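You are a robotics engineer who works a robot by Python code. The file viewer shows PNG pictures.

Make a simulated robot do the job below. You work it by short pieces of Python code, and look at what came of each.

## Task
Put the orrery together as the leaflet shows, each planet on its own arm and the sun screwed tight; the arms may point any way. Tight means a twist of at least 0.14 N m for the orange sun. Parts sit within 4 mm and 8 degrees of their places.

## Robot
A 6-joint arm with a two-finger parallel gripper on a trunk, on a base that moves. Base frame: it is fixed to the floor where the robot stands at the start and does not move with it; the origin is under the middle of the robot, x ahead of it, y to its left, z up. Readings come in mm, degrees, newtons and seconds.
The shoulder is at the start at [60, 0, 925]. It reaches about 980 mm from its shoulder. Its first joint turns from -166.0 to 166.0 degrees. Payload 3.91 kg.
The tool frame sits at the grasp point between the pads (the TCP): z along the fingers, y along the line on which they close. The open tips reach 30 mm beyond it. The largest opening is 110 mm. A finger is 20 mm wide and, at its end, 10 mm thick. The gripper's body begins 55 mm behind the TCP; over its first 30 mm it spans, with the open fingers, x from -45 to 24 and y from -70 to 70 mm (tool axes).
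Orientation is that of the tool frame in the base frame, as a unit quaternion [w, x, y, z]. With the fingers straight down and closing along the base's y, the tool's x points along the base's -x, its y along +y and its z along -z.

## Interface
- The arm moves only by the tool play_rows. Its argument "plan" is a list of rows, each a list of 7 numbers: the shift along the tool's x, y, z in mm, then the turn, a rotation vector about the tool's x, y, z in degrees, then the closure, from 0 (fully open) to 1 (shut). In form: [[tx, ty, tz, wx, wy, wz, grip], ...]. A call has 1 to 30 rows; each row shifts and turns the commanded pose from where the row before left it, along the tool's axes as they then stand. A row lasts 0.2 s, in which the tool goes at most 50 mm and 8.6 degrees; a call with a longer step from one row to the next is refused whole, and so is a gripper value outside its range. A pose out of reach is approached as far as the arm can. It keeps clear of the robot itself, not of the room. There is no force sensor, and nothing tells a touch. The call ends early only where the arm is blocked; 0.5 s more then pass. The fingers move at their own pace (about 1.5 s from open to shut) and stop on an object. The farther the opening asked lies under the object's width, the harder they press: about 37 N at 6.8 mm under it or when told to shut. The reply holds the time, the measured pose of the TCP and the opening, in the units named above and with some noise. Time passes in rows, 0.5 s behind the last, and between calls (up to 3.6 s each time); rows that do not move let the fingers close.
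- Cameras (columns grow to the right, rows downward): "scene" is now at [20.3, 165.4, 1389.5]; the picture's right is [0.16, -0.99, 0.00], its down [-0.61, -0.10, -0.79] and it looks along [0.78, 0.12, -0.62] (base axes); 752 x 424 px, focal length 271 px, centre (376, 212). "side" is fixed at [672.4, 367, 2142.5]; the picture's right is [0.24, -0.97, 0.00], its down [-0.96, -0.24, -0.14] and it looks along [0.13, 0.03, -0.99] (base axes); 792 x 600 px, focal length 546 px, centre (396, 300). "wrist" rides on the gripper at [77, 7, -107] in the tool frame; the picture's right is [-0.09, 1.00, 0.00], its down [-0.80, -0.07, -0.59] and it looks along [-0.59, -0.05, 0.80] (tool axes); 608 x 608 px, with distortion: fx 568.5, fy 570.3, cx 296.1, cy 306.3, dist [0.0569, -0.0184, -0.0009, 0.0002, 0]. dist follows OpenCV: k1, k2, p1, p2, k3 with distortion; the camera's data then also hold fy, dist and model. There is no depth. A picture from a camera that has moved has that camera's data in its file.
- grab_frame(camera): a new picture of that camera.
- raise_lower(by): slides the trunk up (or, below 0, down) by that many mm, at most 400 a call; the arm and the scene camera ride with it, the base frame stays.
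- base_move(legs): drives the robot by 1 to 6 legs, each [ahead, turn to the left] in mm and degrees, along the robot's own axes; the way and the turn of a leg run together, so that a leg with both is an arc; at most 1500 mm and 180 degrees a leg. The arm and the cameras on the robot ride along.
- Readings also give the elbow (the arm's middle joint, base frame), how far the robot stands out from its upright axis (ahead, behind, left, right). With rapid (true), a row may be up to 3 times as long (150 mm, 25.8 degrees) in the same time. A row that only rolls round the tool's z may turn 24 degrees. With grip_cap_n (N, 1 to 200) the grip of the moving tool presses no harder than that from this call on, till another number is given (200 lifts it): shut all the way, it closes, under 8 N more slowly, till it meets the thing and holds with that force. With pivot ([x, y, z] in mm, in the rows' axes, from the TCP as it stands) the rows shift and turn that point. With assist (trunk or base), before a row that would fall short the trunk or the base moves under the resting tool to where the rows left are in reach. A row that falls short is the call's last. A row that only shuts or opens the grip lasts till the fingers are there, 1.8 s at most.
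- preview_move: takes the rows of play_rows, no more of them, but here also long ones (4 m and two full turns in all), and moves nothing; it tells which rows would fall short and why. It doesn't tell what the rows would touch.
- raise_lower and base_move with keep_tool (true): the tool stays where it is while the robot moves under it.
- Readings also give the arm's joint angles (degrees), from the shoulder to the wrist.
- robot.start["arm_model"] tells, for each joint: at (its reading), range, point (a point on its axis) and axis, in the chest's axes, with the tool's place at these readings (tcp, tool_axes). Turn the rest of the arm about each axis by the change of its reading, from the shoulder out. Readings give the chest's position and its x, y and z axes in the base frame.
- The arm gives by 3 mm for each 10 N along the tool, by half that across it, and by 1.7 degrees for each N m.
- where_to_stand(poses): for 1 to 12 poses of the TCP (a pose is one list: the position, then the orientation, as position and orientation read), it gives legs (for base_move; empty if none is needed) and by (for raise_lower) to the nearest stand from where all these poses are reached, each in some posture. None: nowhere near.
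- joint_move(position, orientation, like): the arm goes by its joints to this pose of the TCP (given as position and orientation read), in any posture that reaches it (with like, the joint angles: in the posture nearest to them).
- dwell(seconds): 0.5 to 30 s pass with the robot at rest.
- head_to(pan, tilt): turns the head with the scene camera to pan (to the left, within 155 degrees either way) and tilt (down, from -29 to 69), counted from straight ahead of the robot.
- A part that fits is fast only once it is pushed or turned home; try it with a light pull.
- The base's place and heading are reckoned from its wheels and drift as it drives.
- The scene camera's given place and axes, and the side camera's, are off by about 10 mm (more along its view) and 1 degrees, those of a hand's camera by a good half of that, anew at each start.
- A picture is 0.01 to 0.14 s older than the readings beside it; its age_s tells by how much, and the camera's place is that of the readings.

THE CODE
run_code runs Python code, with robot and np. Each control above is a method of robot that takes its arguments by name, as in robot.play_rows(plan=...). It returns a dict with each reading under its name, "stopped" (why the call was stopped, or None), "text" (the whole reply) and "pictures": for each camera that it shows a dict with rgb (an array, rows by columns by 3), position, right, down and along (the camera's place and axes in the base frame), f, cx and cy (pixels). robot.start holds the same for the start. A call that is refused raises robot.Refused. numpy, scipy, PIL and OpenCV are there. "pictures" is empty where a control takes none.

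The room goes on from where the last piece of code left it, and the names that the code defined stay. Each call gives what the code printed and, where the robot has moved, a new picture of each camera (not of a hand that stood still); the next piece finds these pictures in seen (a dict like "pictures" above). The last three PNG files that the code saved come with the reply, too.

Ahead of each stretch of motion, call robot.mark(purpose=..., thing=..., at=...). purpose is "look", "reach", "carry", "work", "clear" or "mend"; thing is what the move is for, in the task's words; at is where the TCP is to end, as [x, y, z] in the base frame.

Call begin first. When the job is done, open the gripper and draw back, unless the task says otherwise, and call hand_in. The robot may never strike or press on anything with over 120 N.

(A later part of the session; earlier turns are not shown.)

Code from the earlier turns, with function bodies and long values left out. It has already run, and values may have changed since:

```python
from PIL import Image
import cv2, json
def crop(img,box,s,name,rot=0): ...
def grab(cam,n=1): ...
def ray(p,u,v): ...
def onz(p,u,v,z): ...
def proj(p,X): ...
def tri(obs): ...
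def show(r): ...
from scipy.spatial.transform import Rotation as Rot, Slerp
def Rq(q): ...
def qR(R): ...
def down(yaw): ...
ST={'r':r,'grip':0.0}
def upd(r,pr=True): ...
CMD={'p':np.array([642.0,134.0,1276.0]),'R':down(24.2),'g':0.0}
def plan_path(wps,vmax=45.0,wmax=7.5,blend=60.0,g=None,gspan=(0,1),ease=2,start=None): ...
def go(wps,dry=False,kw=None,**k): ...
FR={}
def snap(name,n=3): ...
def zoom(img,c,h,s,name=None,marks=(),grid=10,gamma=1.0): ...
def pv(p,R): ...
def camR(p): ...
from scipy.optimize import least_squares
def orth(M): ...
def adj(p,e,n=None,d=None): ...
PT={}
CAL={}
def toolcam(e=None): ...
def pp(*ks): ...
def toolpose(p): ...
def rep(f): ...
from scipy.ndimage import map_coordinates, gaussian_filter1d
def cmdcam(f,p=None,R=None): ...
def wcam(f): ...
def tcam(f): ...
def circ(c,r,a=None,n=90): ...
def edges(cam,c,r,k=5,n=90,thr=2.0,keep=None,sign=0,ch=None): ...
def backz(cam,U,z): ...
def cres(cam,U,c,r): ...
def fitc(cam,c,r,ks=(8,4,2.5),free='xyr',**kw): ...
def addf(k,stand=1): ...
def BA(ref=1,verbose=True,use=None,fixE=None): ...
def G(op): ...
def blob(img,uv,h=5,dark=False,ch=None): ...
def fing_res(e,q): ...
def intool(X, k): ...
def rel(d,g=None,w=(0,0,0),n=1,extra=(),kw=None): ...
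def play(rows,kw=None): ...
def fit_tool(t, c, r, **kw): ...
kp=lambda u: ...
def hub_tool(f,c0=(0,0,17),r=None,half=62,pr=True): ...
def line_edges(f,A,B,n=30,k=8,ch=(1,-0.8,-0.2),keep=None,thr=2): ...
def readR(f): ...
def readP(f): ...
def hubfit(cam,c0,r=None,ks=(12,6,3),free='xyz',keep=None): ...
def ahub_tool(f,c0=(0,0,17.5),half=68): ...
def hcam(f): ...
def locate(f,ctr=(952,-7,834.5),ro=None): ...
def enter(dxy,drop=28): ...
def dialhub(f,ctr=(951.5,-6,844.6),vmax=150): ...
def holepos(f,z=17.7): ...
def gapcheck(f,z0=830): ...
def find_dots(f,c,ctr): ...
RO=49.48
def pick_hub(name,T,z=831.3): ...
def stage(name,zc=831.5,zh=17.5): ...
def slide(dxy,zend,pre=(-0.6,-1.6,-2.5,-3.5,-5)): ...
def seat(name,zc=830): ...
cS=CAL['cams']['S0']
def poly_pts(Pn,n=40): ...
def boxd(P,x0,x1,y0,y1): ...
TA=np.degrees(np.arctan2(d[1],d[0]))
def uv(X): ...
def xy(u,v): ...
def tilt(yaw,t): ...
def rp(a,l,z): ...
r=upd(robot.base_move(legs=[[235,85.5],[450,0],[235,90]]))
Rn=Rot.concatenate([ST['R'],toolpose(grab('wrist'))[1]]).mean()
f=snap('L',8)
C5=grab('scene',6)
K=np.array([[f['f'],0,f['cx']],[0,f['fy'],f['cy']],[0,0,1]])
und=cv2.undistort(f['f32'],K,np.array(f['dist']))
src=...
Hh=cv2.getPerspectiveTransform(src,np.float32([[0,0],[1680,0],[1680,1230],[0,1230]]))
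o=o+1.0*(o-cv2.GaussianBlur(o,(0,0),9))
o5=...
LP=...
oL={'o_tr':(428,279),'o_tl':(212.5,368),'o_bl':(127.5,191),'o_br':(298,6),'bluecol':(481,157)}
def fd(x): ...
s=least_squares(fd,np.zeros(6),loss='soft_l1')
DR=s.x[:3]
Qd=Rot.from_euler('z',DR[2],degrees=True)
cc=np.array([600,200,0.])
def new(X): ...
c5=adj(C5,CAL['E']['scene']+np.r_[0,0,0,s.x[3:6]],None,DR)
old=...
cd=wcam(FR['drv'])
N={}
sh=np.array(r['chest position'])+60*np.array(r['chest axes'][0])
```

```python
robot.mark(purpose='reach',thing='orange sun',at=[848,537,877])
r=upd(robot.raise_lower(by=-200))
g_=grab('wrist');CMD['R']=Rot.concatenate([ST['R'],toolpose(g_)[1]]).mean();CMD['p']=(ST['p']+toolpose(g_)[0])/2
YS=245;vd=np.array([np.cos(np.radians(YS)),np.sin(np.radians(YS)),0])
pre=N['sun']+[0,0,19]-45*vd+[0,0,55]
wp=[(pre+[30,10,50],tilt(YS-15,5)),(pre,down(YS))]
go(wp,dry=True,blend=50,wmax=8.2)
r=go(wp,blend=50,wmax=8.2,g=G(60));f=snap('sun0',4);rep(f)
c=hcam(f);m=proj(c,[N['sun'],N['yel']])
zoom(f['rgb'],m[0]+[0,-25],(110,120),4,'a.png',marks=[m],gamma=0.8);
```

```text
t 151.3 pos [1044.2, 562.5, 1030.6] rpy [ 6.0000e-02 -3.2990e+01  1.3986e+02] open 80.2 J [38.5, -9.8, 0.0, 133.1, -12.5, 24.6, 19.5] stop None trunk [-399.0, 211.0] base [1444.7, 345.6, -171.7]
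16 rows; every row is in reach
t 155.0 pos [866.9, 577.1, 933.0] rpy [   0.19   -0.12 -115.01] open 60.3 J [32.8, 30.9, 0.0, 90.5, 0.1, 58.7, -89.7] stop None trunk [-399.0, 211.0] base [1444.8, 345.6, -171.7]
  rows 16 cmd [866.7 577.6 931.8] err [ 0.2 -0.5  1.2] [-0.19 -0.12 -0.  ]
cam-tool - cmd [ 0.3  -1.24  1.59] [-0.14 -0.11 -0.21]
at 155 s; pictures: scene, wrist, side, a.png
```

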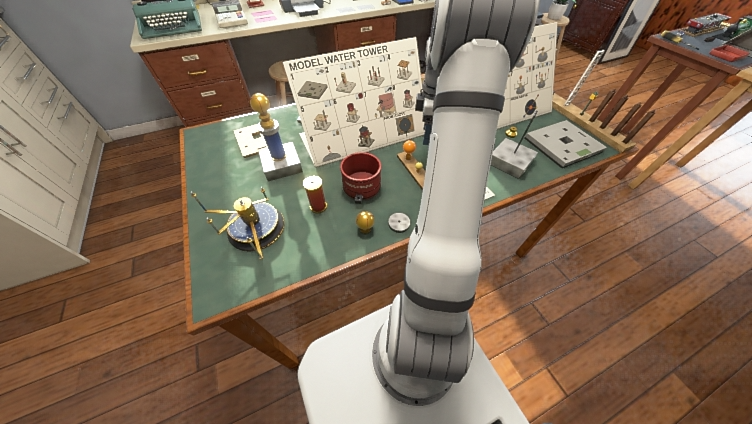

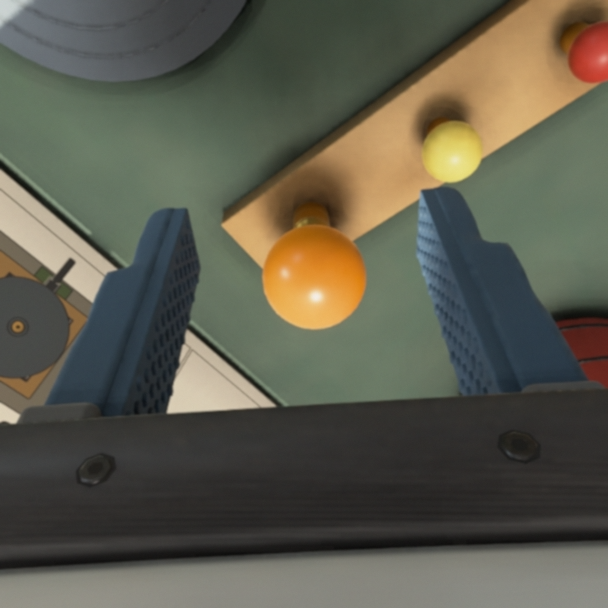

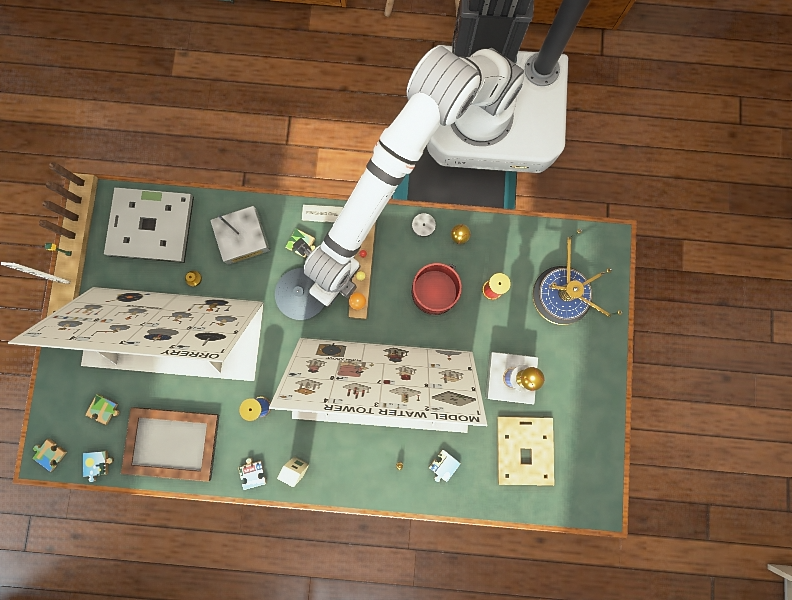

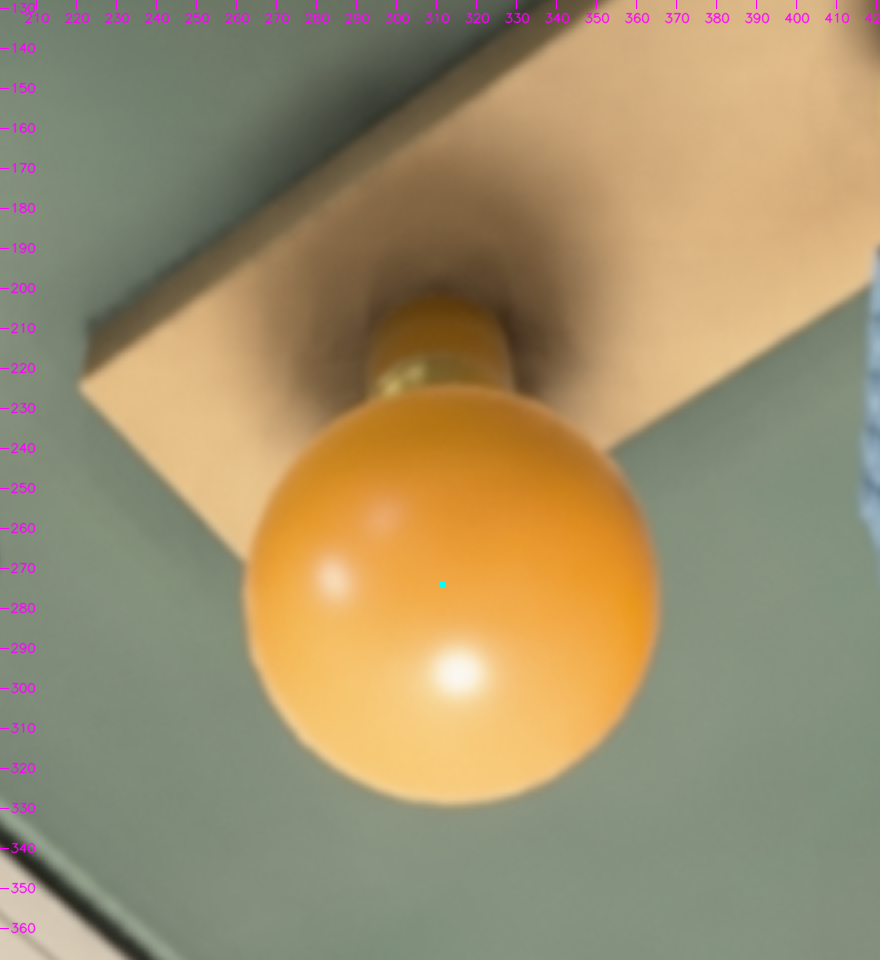

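```python
def rays(cam,U):
    K=np.array([[cam['f'],0,cam['cx']],[0,cam.get('fy',cam['f']),cam['cy']],[0,0,1]])
    xy_=cv2.undistortPoints(np.array(U,float).reshape(-1,1,2),K,np.array(cam.get('dist',np.zeros(5))))[:,0]
    d=xy_[:,:1]*cam['right']+xy_[:,1:]*cam['down']+cam['along'];return d/np.linalg.norm(d,axis=1)[:,None]
def sil(cam,d,al,a):
    e1=np.cross(d,cam['down']);e1/=np.linalg.norm(e1);e2=np.cross(d,e1)
    return proj(cam,cam['position']+100*(np.cos(al)*d+np.sin(al)*(np.cos(a)[:,None]*e1+np.sin(a)[:,None]*e2)))
def fits(cam,C,R,ks=(10,5,3),keep=None,n=90,thr=2.5,ch=None):
    v=np.array(C,float)-cam['position'];d=v/np.linalg.norm(v);al=np.arcsin(R/np.linalg.norm(v));img=cam['f32'];a=np.linspace(0,2*np.pi,n,endpoint=False)
    for k in ks:
        U=sil(cam,d,al,a);cu=proj(cam,cam['position']+100*d)[0];t=np.arange(-k-1,k+1.01,.25);out=[]
        for u in U:
            if not(4<u[0]<603 and 4<u[1]<400) or (keep and not keep(u)): continue
            nn=(u-cu)/np.linalg.norm(u-cu);tt=np.array([-nn[1],nn[0]])
            pr=np.mean([[map_coordinates(img[...,j],(u+t[:,None]*nn+o*tt).T[::-1],order=1,mode='nearest') for j in range(3)] for o in(-1,0,1)],0)
            g=gaussian_filter1d(pr,3,axis=1,order=1)*4;gm=np.sqrt((g**2).mean(0)) if ch is None else -np.array(ch)@g
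            i=4+np.argmax(gm[4:-4])
            if gm[i]<thr or i in(4,len(t)-5): continue
            dd=0.5*(gm[i-1]-gm[i+1])/(gm[i-1]-2*gm[i]+gm[i+1]-1e-9);out.append(u+(t[i]+.25*dd)*nn)
        out=np.array(out);D=rays(cam,out);e1=np.cross(d,cam['down']);e1/=np.linalg.norm(e1);e2=np.cross(d,e1)
        def un(x): w=d+x[0]*e1/570+x[1]*e2/570;return w/np.linalg.norm(w),x[2]/570
        s=least_squares(lambda x:(np.arccos(np.clip(D@un(x)[0],-1,1))-un(x)[1])*570,[0,0,al*570],loss='cauchy',f_scale=0.6)
        d,al=un(s.x);e=s.fun
    ok=np.abs(e)<1
    return dict(d=d,al=al,o=cam['position'],C=cam['position']+d*R/np.sin(al),U=out[ok],q=(int(ok.sum()),len(ok),round(float(e[ok].std()),2)))
def atz(s,z): t=(z-s['o'][2])/s['d'][2];return s['o']+t*s['d'],t*np.sin(s['al'])
f=FR['sun0'];c=hcam(f)
s0=fits(c,N['sun'],20);print(s0['C'].round(2),s0['q'],atz(s0,857.8))
sy=fits(c,N['yel'],10);print(sy['C'].round(2),sy['q'],atz(sy,833.4))
for z in(804,806,808,810): print(z,onz(c,311.5,201.5,z).round(1),np.linalg.norm(onz(c,311.5,201.5,z)[:2]-s0['C'][:2]).round(1),np.linalg.norm(onz(c,293,219,z)-onz(c,329.5,219,z)).round(1))
print(onz(c,222.5,209,799).round(1),[onz(c,220.5,224,z).round(1) for z in(807,809,811)])
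zoom(f['rgb'],(452,140),(60,60),7,'a.png',marks=[sy['U']],gamma=0.7);
```

```text
[847.78 535.36 858.18] (81, 90, 0.4) (array([847.66336664, 535.12088961, 857.8       ]), np.float64(20.042185395805866))
[911.86 553.66 852.66] (88, 90, 0.26) (array([912.68348958, 543.95773921, 833.4       ]), np.float64(11.027945136770311))
804 [850.5 538.9 804. ] 4.5 17.1
806 [850.9 539.9 806. ] 5.5 16.9
808 [851.4 540.8 808. ] 6.5 16.8
810 [851.8 541.7 810. ] 7.5 16.6
[811.2 554.3 799. ] [array([809. , 551.5, 807. ]), array([809.9, 552.3, 809. ]), array([810.7, 553.1, 811. ])]
at 155 s; pictures: a.png
```

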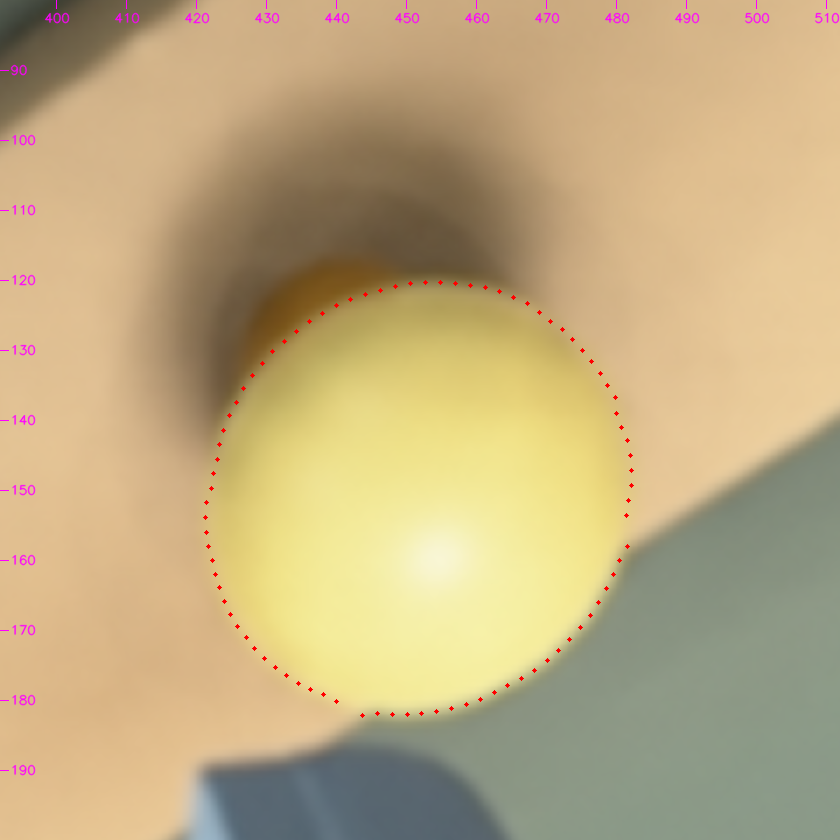

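```python
T=s0['C']+[0,0,16]
r=go([(T+[0,0,22]-6*vd,None),(T,None)],vmax=20,ease=1,blend=15)
f=snap('sun1',3);s1_=fits(tcam(f),[0,0,16],20);print(s1_['C'].round(2),s1_['q'])
e=s1_['C']
if abs(e[0])<4 and abs(e[1])<4:
    if max(abs(e[0]),abs(e[1]))>0.8: r=play([[e[0],e[1],0,0,0,0,CMD['g']],[0,0,0,0,0,0,1]])
    else: r=rel([0,0,0],g=1.0)
    f=snap('sun2',3);s2_=fits(tcam(f),[0,0,16],20,keep=lambda u:abs(u[0]-305)<70);print(s2_['C'].round(2),s2_['q'])
zoom(f['rgb'],(305,240),(110,130),4,'a.png',gamma=0.7);
```

```text
t 156.4 pos [848.3, 536.2, 874.0] rpy [   0.      0.   -115.16] open 60.3 J [28.2, 35.3, 0.0, 93.1, 0.2, 51.7, -85.1] stop None trunk [-399.0, 211.0] base [1444.8, 345.6, -171.7]
  rows 5 cmd [847.8 535.4 874.2] err [ 0.5  0.8 -0.2] [-0.   -0.   -0.16]
[ 0.24  1.1  14.59] (80, 90, 0.48)
t 157.7 pos [848.0, 536.1, 872.6] rpy [-6.0000e-02 -1.0000e-01 -1.1475e+02] open 38.1 J [28.1, 35.2, 0.0, 93.4, 0.2, 51.4, -85.4] stop None trunk [-399.0, 211.0] base [1444.7, 345.6, -171.7]
  cmd [848.9 535.1 874.2] err [-0.9  1.  -1.6] [-0.06  0.1   0.25]
[ 1.040e+00 -1.000e-02  1.375e+01] (54, 61, 0.43)
at 158 s; pictures: scene, wrist, side, a.png
```

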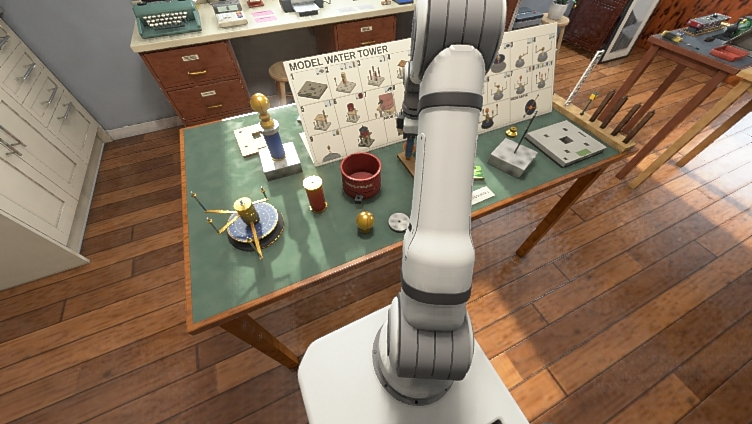

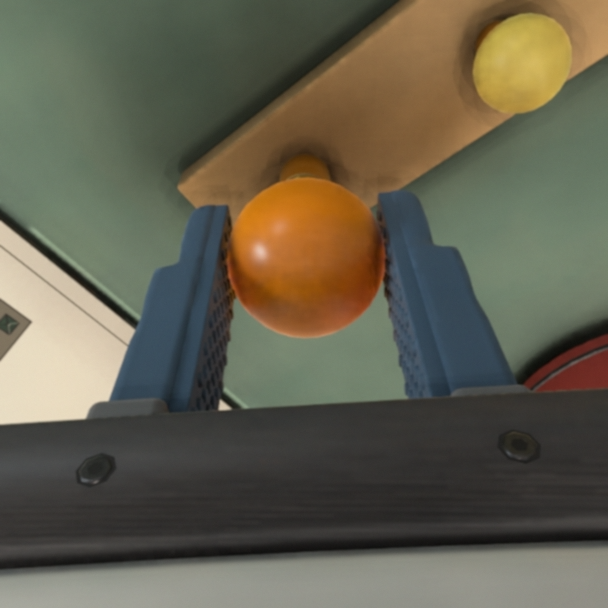

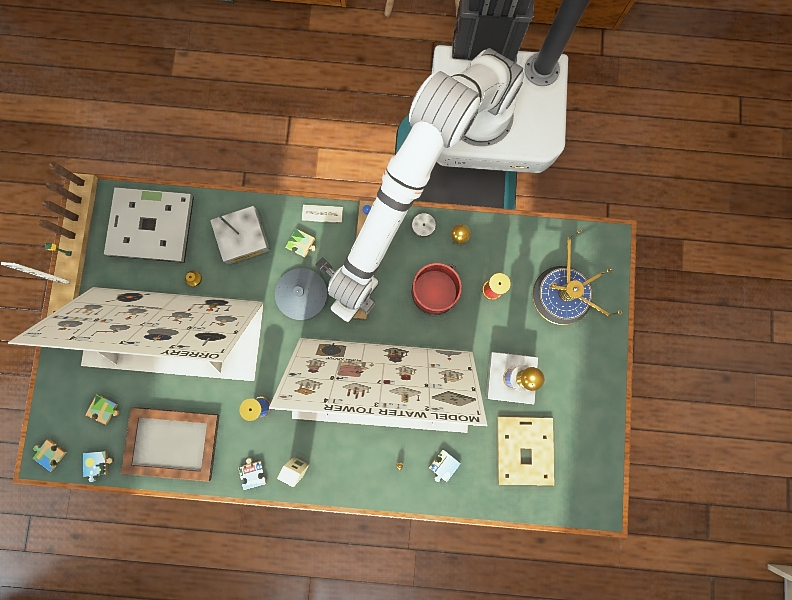

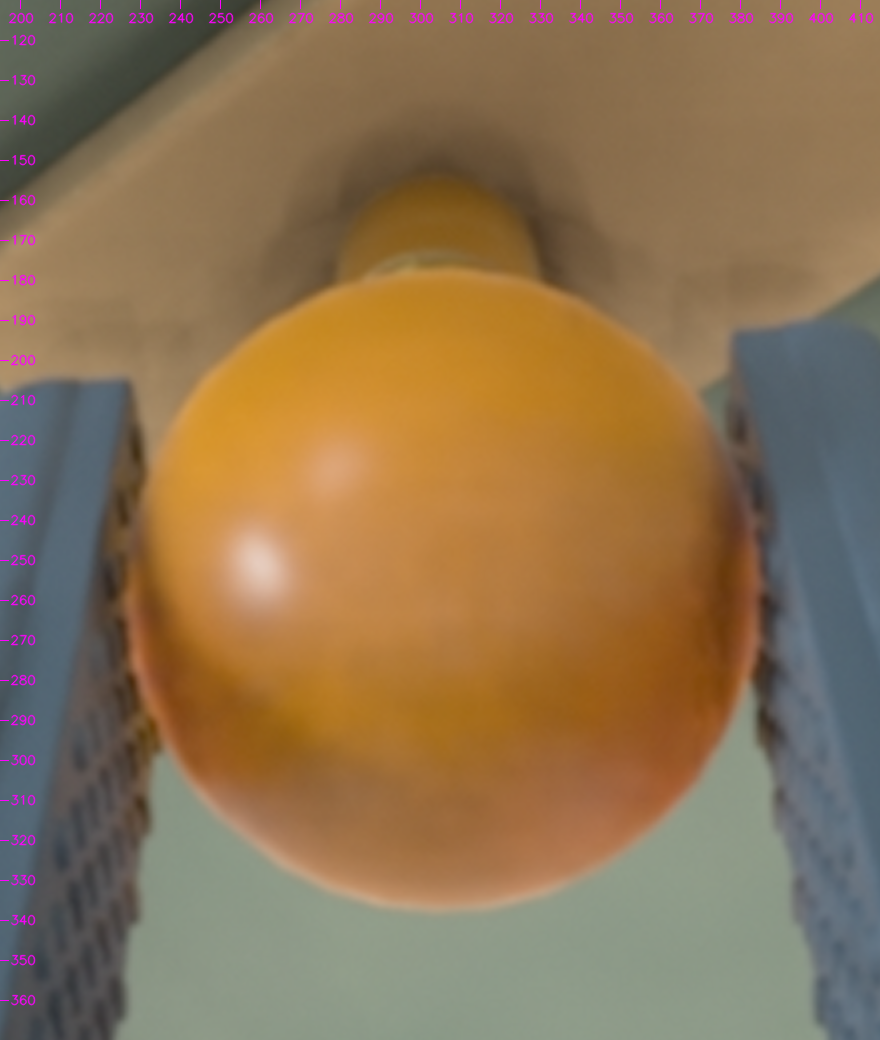

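```python
t=tcam(FR['sun2']);print([onz(t,304.3,154,z).round(2) for z in(60,61,62)])
p=CMD['p'].copy();YW=380
tgt=N['tip']-down(YW).apply([0.7,0,0]);tgt[2]=992
wp=[([p[0],p[1],960],down(YS)),([p[0]+25,p[1]-70,1035],down(YS+25)),([tgt[0],tgt[1],1035],down(YW)),(tgt,down(YW))]
kw_=dict(blend=[45,50,28],vmax=40,wmax=8.2)
rows,poses=go(wp,dry=True,**kw_)
print([(*p_.round(0).astype(int).tolist(),int((R*down(0).inv()).as_euler('xyz',degrees=True)[2]%360)) for p_,R in poses])
robot.mark(purpose='carry',thing='orange sun',at=[float(tgt[0]),float(tgt[1]),977])
r=go(wp,**kw_);f=snap('sun3',4);rep(f)
s3_=fits(tcam(f),[1,0,14],20,keep=lambda u:abs(u[0]-305)<70);print(s3_['C'].round(2),s3_['q'])
x,U,c=locate(f,(N['tip'][0],N['tip'][1],832),ro=RO)
zoom(f['rgb'],(305,170),(150,170),3,'a.png',marks=[U],gamma=0.8,grid=20);
```

```text
[array([ 9.3 ,  0.98, 60.  ]), array([ 8.88,  0.96, 61.  ]), array([ 8.47,  0.94, 62.  ])]
22 rows; every row is in reach
[(849, 535, 887, 245), (849, 535, 914, 245), (851, 529, 953, 245), (856, 514, 981, 252), (864, 492, 1006, 260), (874, 461, 1026, 267), (881, 438, 1033, 275), (886, 415, 1035, 283), (894, 384, 1035, 291), (902, 354, 1035, 299), (910, 323, 1035, 307), (917, 292, 1035, 316), (925, 261, 1035, 324), (933, 231, 1035, 332), (940, 200, 1035, 340), (948, 169, 1035, 348), (956, 139, 1035, 357), (963, 108, 1035, 5), (971, 78, 1035, 13), (975, 61, 1029, 19), (977, 52, 1005, 19), (977, 52, 992, 19)]
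t 162.7 pos [978.1, 53.8, 990.8] rpy [-0.05  0.36 20.28] open 38.1 J [-26.9, 17.6, 0.0, 101.7, 0.0, 60.4, -165.3] stop None trunk [-399.0, 211.0] base [1444.7, 345.6, -171.7]
  rows 22 cmd [977.2  52.5 992. ] err [ 0.9  1.3 -1.2] [-0.17  0.32  0.28]
cam-tool - cmd [ 1.01 -1.21  0.19] [-0.15  0.2   0.14]
[ 0.58  0.03 14.77] (56, 63, 0.32)
dots 8 centre [976.93  52.32 832.4 ] ang -2.2 ro 50.84 rms 0.03
at 163 s; pictures: scene, wrist, side, a.png
```

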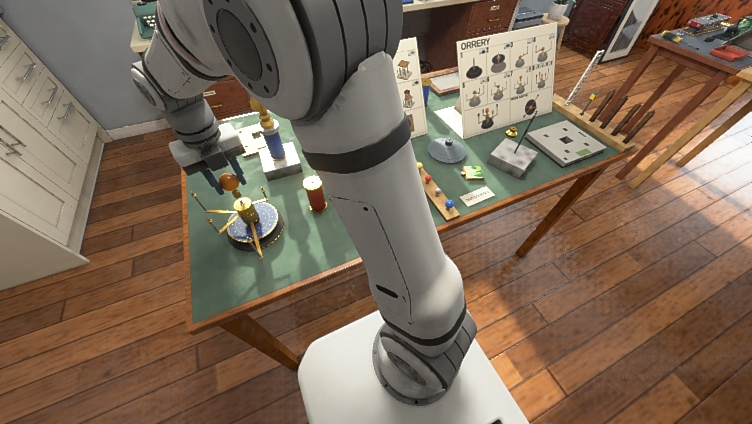

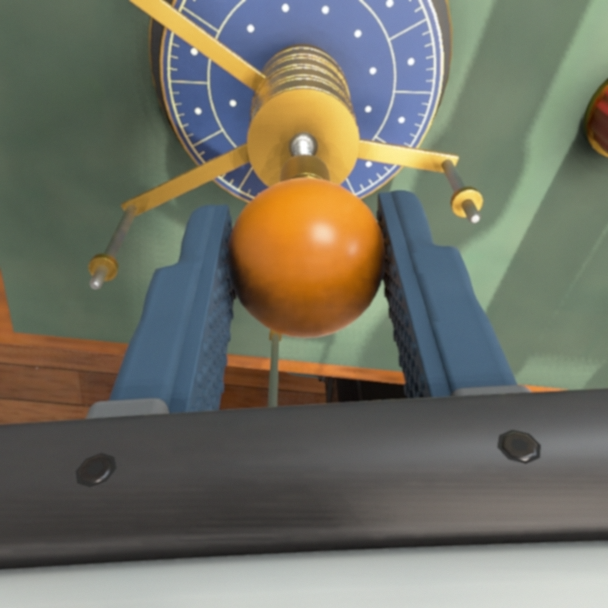

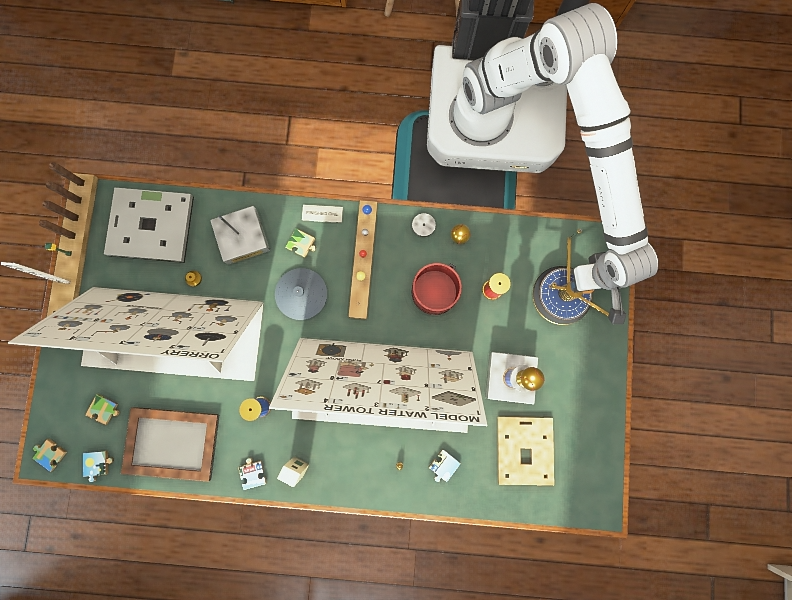

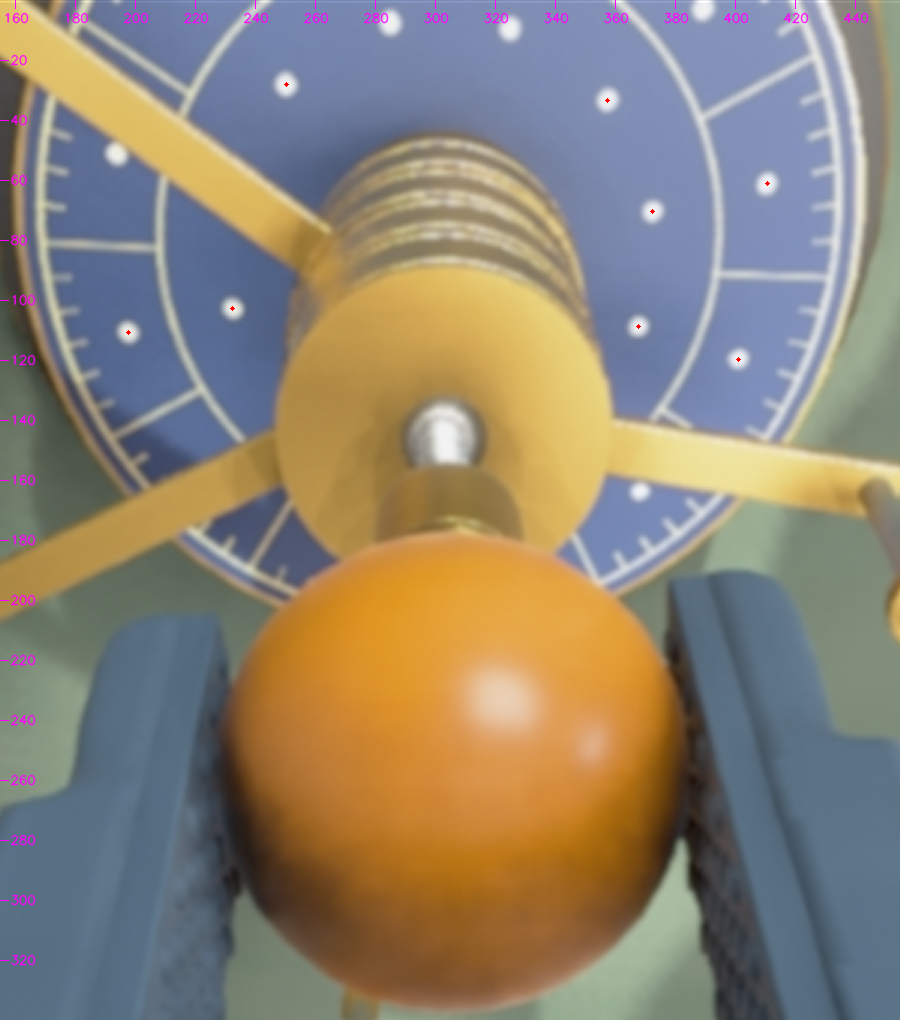

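```python
def tophub(f,ctr,keep=None):
    c=hcam(f);b=fitc(c,ctr,20.05,ks=(6,3),free='xyz',ch=[1,.4,-1],sign=-1,keep=keep);print('top hub',b[0].round(2),b[3]);return b
def nutfit(f,z=61.5,r=8.2,x0=0.6):
    t=tcam(f);b=fitc(t,[x0,0,z],r,ks=(4,3),free='xy',keep=lambda u:u[1]<176,n=120,thr=1.5);w=f['cp']+readR(f).apply(b[0]);print('nut in tool',b[0].round(2),b[3],'world',w.round(2));return b,w
b=tophub(f,[976.9,52.3,902.4],keep=lambda u:105<u[1]<178 and not(138<u[1]<163));nb,nw=nutfit(f)
c=hcam(f);print('shoulder',onz(c,303,145.5,902.9).round(2))
p=CMD['p']+[0.5,0,0]
r=go([(p+[0,0,-5],None),(p+[0,0,-12],None)],vmax=6,ease=1,blend=2)
f=snap('sun4',4);rep(f);x,U,c=locate(f,(976.9,52.3,832.4),ro=RO);nb,nw=nutfit(f)
b=tophub(f,[x[0],x[1],x[2]+70],keep=lambda u:120<u[1]<190 and not(155<u[1]<182))
zoom(f['rgb'],(305,160),(70,65),7,'a.png',marks=[nb[2],b[2]],gamma=0.8);
```

```text
top hub [975.97  52.07 904.55] (26, 27, 0.31)
nut in tool [ 0.36  0.25 61.5 ] (41, 55, 0.37) world [976.51  52.41 930.5 ]
shoulder [976.38  52.29 902.9 ]
t 163.7 pos [978.6, 54.0, 979.7] rpy [-0.05  0.36 20.28] open 38.1 J [-26.9, 18.2, 0.0, 102.7, 0.0, 58.8, -165.2] stop None trunk [-399.0, 211.0] base [1444.7, 345.6, -171.7]
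  rows 4 cmd [977.7  52.5 980. ] err [ 0.9  1.5 -0.3] [-0.17  0.32  0.28]
cam-tool - cmd [-0.03 -0.41  0.58] [-0.15  0.21  0.21]
dots 10 centre [976.8   51.96 831.15] ang -2.1 ro 50.84 rms 0.04
nut in tool [ 0.46  0.09 61.5 ] (27, 50, 0.32) world [976.97  52.22 918.5 ]
top hub [975.64  51.59 903.3 ] (20, 24, 0.26)
at 164 s; pictures: scene, wrist, side, a.png
```

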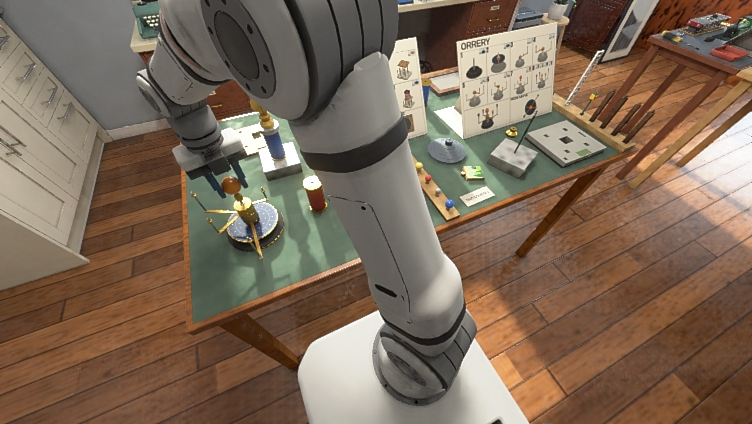

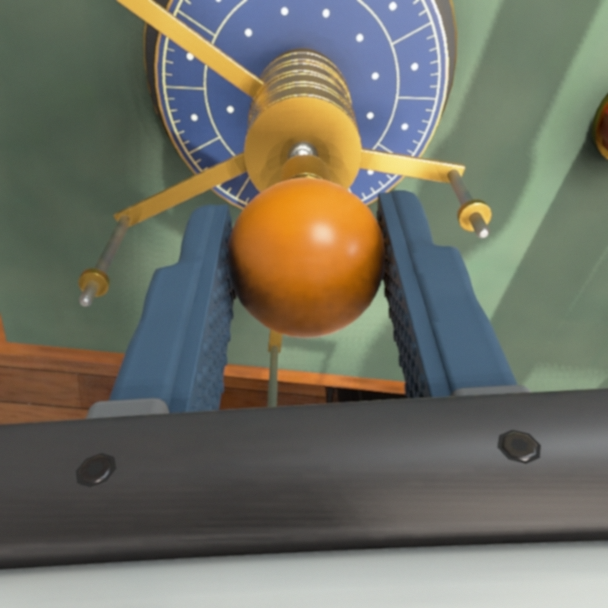

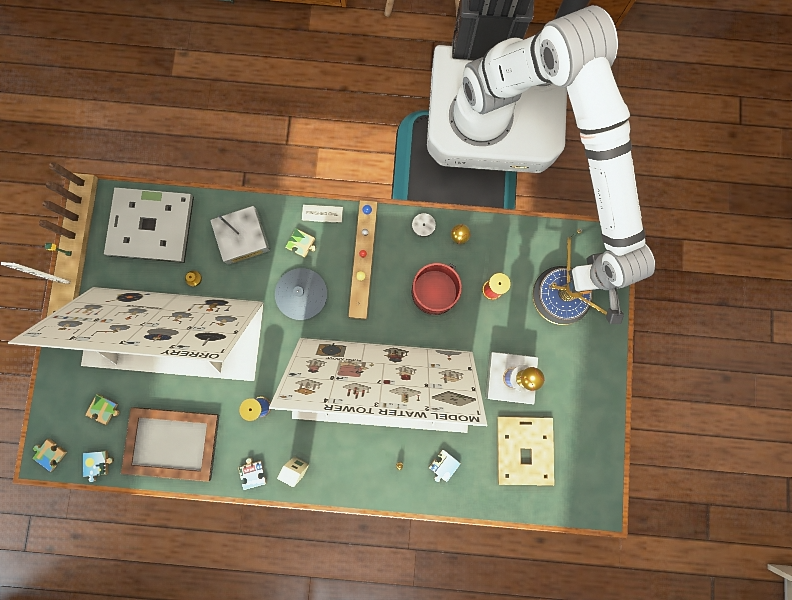

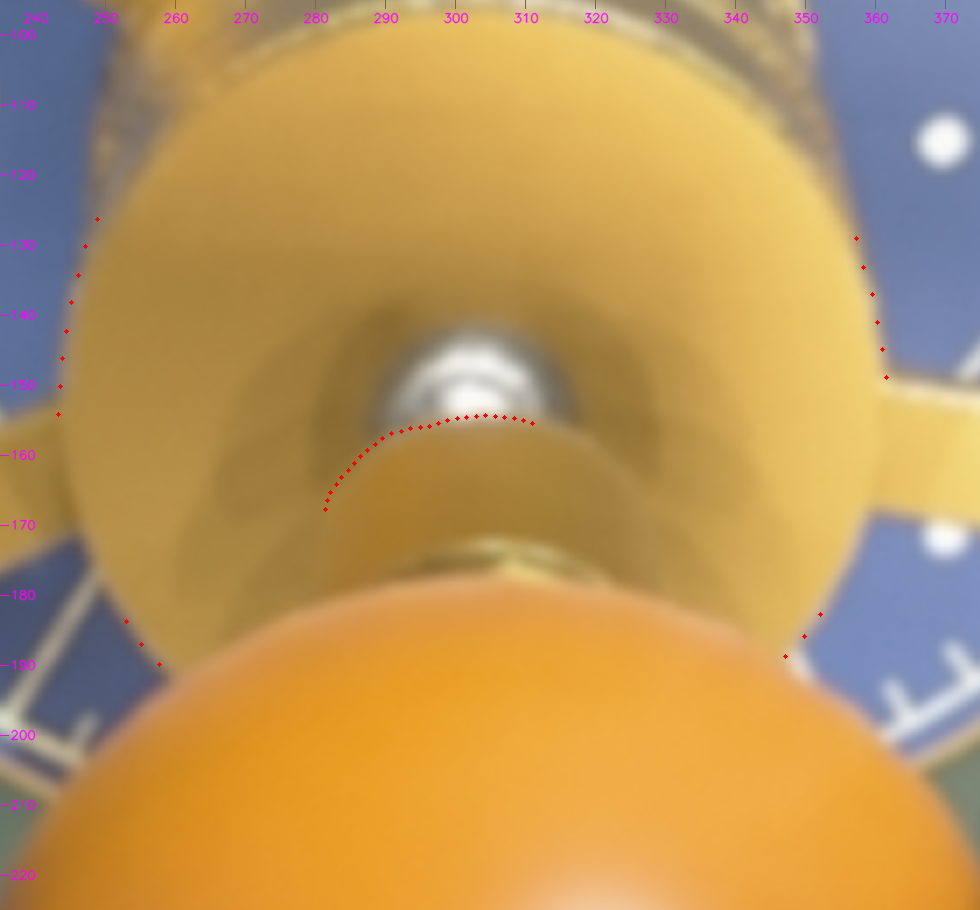

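```python
robot.mark(purpose='work',thing='orange sun',at=[977,52,963])
R=CMD['R'];r=play([list(R.inv().apply(d_))+[0,0,0,1] for d_ in([-0.6,-0.4,-1.5],[0,0,-2.5],[0,0,-2.5],[0,0,-1.5])])
def sunstate(name,zc=831):
    f=snap(name,4);rep(f);x,U,c=locate(f,(976.7,52,zc),ro=RO)
    s_=fits(tcam(f),[0.6,0,14.5],20.1,ks=(8,4,3),keep=lambda u:abs(u[0]-305)<70)
    w=f['cp']+readR(f).apply(s_['C']);print('ball in tool',s_['C'].round(2),s_['q'],'ball - dial',(w-x[:3]).round(2))
    return f,x,s_
f,x,s_=sunstate('sun5')
zoom(f['rgb'],(305,170),(70,65),7,'a.png',gamma=0.8);
```

```text
t 164.8 pos [980.1, 54.4, 972.7] rpy [-0.3   0.29 20.04] open 38.1 J [-26.7, 18.6, 0.0, 103.4, 0.3, 57.6, -165.5] stop None trunk [-399.0, 211.0] base [1444.7, 345.6, -171.7]
  cmd [977.1  52.1 972. ] err [3.  2.3 0.7] [-0.38  0.17  0.04]
cam-tool - cmd [1.05 0.82 1.35] [-0.29  0.11  0.21]
dots 10 centre [976.63  51.53 830.86] ang -2.3 ro 50.84 rms 0.04
ball in tool [ 0.19  0.   15.33] (60, 62, 0.3) ball - dial [  0.27   0.38 125.81]
at 165 s; pictures: scene, wrist, side, a.png
```

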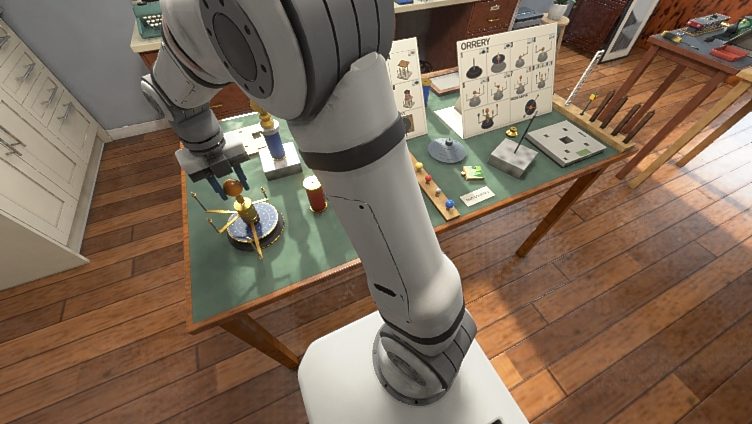

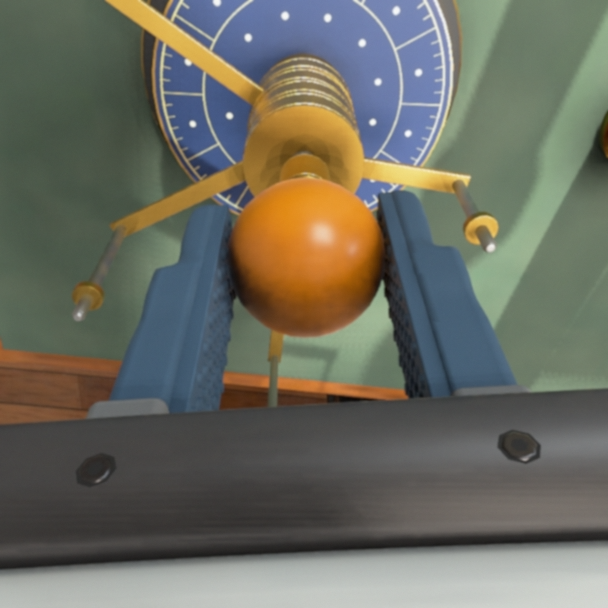

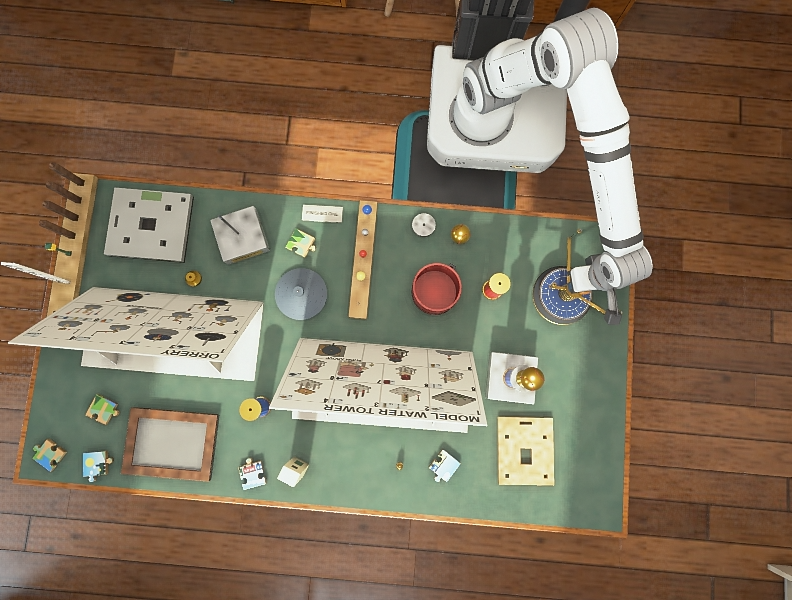

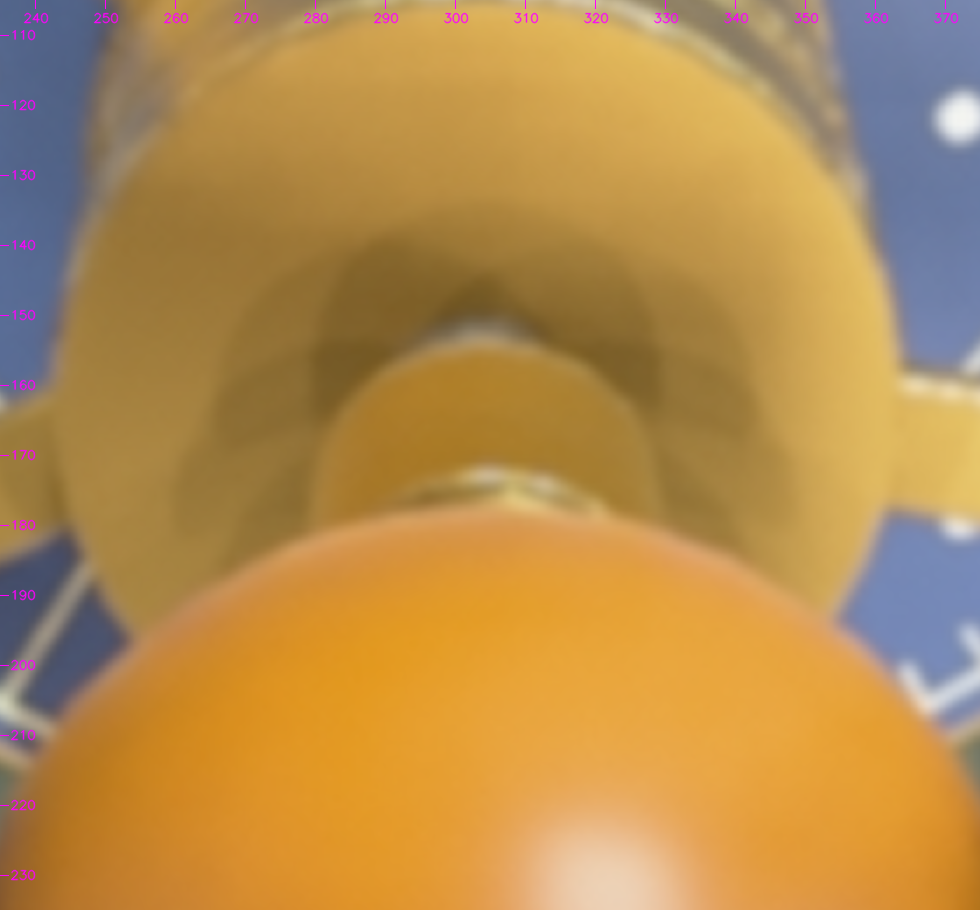

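```python
r=rel([0,0,3.0],n=2)
f,x,s_=sunstate('sun6')
```

```text
t 165.7 pos [979.9, 52.3, 970.3] rpy [-0.05  0.36 20.15] open 38.1 J [-27.0, 18.8, 0.0, 103.6, 0.0, 57.3, -165.2] stop None trunk [-399.0, 211.0] base [1444.7, 345.6, -171.7]
  cmd [977.1  52.1 969. ] err [2.8 0.2 1.3] [-0.17  0.32  0.15]
cam-tool - cmd [ 2.63 -0.82  0.89] [-0.24  0.25  0.11]
dots 10 centre [975.63  51.86 830.8 ] ang -2.2 ro 50.84 rms 0.05
ball in tool [ 0.21  0.   15.31] (60, 62, 0.28) ball - dial [1.2200e+00 8.0000e-02 1.2289e+02]
at 166 s; pictures: scene, wrist, side
```

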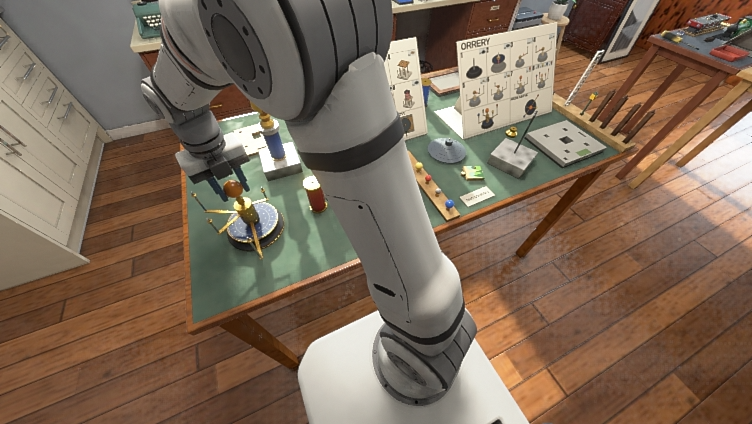

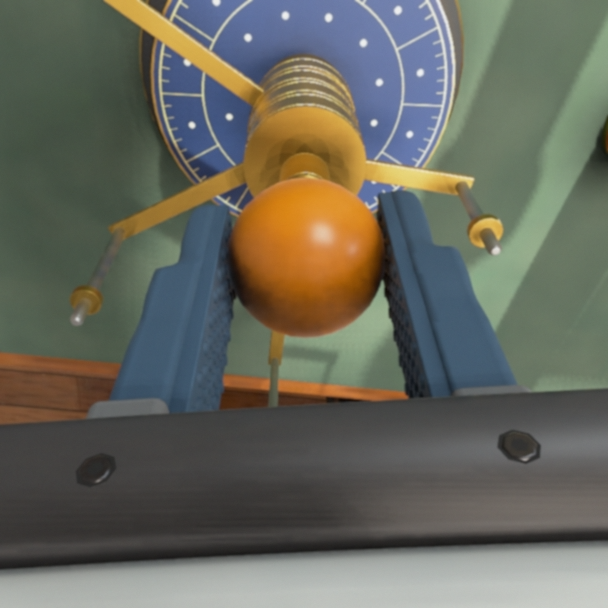

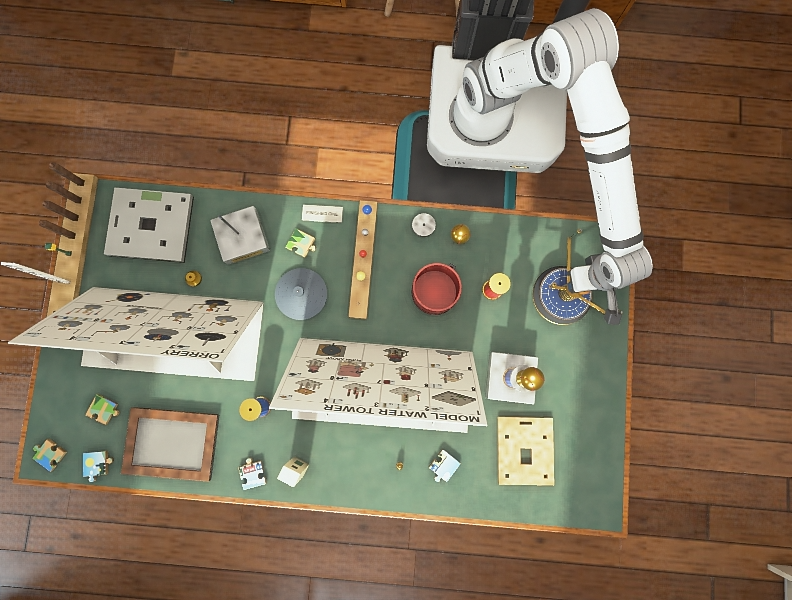

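```python
R=CMD['R'];r=play([list(R.inv().apply(d_))+[0,0,0,1] for d_ in([-0.6,0,-1.5],[0,0,-1.7])])
f,x,s_=sunstate('sun7')
zoom(f['rgb'],(305,170),(70,65),7,'a.png',gamma=0.8);
```

```text
t 166.2 pos [977.7, 52.9, 969.0] rpy [-0.17  0.38 20.15] open 38.1 J [-26.8, 19.0, 0.0, 103.5, 0.1, 57.2, -165.3] stop None trunk [-399.0, 211.0] base [1444.7, 345.6, -171.7]
  cmd [976.5  52.1 965.8] err [1.2 0.8 3.2] [-0.29  0.3   0.15]
cam-tool - cmd [ 2.13 -1.68  3.3 ] [-0.27  0.16  0.02]
dots 11 centre [975.96  52.01 828.38] ang -2.3 ro 50.84 rms 0.05
ball in tool [3.100e-01 1.000e-02 1.539e+01] (60, 61, 0.29) ball - dial [ 2.0000e-01 -1.1000e-01  1.2203e+02]
at 166 s; pictures: scene, wrist, side, a.png
```

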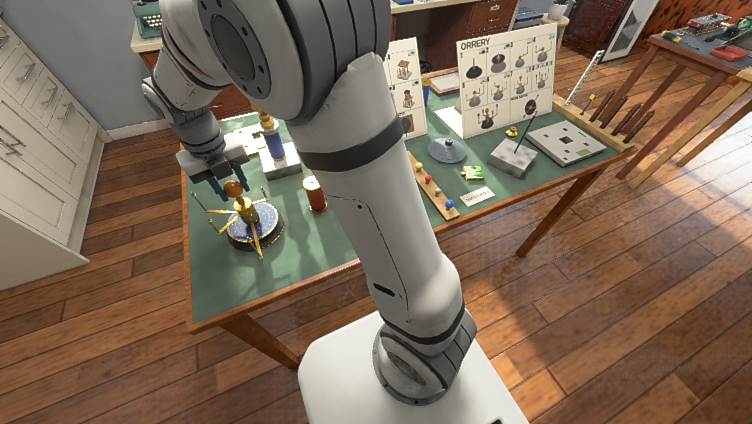

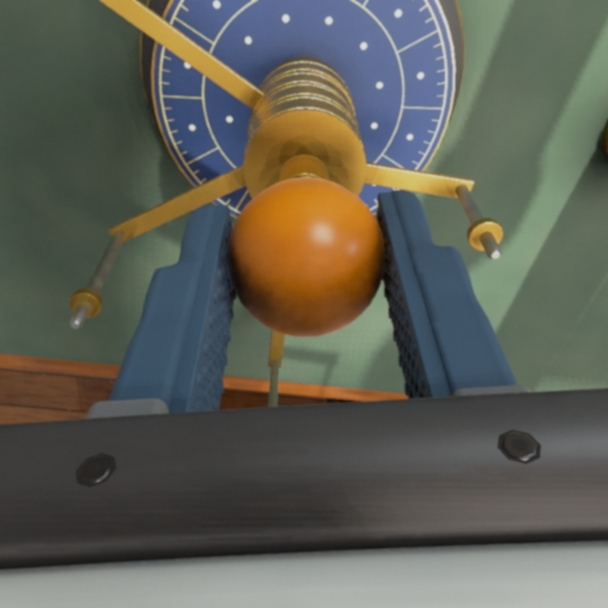

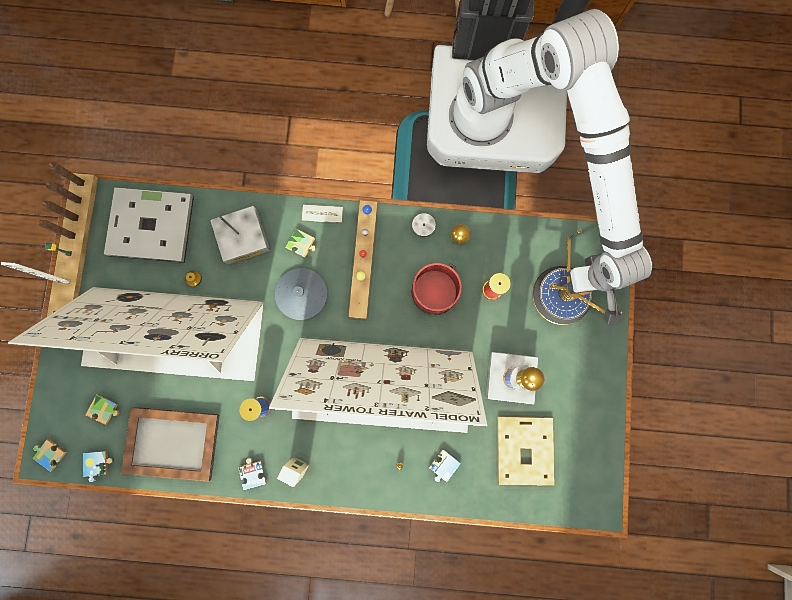

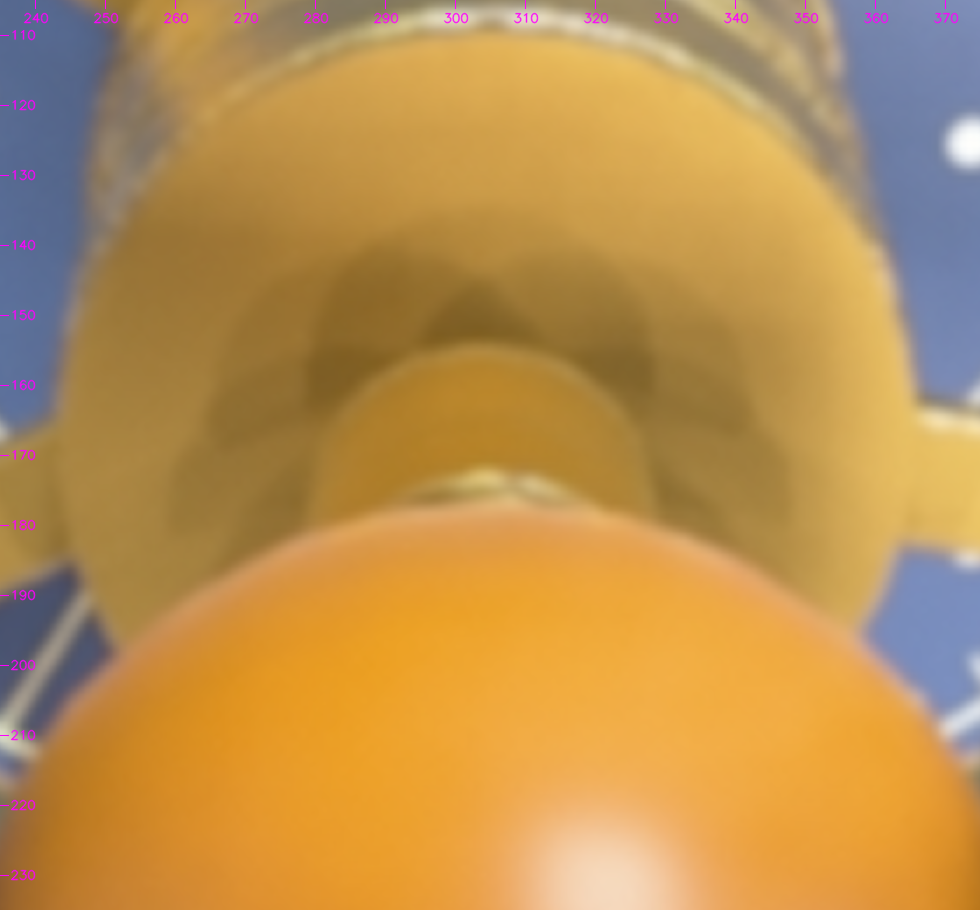

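```python
def roll(deg,feed=0.0,g=None,step=22,kw=None,tail=()):
    g=CMD['g'] if g is None else g
    n=int(np.ceil(abs(deg)/step+0.9));w=np.ones(n)
    if n>2: w[0]=w[-1]=0.55
    w/=w.sum()
    return play([[0,0,feed*x_,0,0,deg*x_,g] for x_ in w]+list(tail),kw)
try:
    r=roll(165,0.8,kw=dict(grip_cap_n=18))
except robot.Refused as e:
    print('refused',e)
    r=play([[0,0,0.8,0,0,0,1]]+[[0,0,0,0,0,165/8,1]]*8,dict(grip_cap_n=18))
f,x,s_=sunstate('sun8',829)
```

```text
t 168.5 pos [977.9, 52.4, 968.0] rpy [   0.      0.   -144.62] open 38.6 J [-26.9, 19.4, 0.0, 103.0, 0.0, 57.7, -0.4] stop None trunk [-399.0, 211.0] base [1444.7, 345.6, -171.7]
  cmd [976.5  52.1 965. ] err [1.4 0.3 3. ] [-0.   -0.    0.38]
cam-tool - cmd [ 1.1  -2.1   5.06] [-0.02  0.04  0.3 ]
dots 10 centre [976.47  52.69 828.21] ang -2.2 ro 50.84 rms 0.48
ball in tool [ 0.11  0.06 15.12] (53, 62, 0.45) ball - dial [  0.17  -0.61 121.67]
at 168 s; pictures: scene, wrist, side
```

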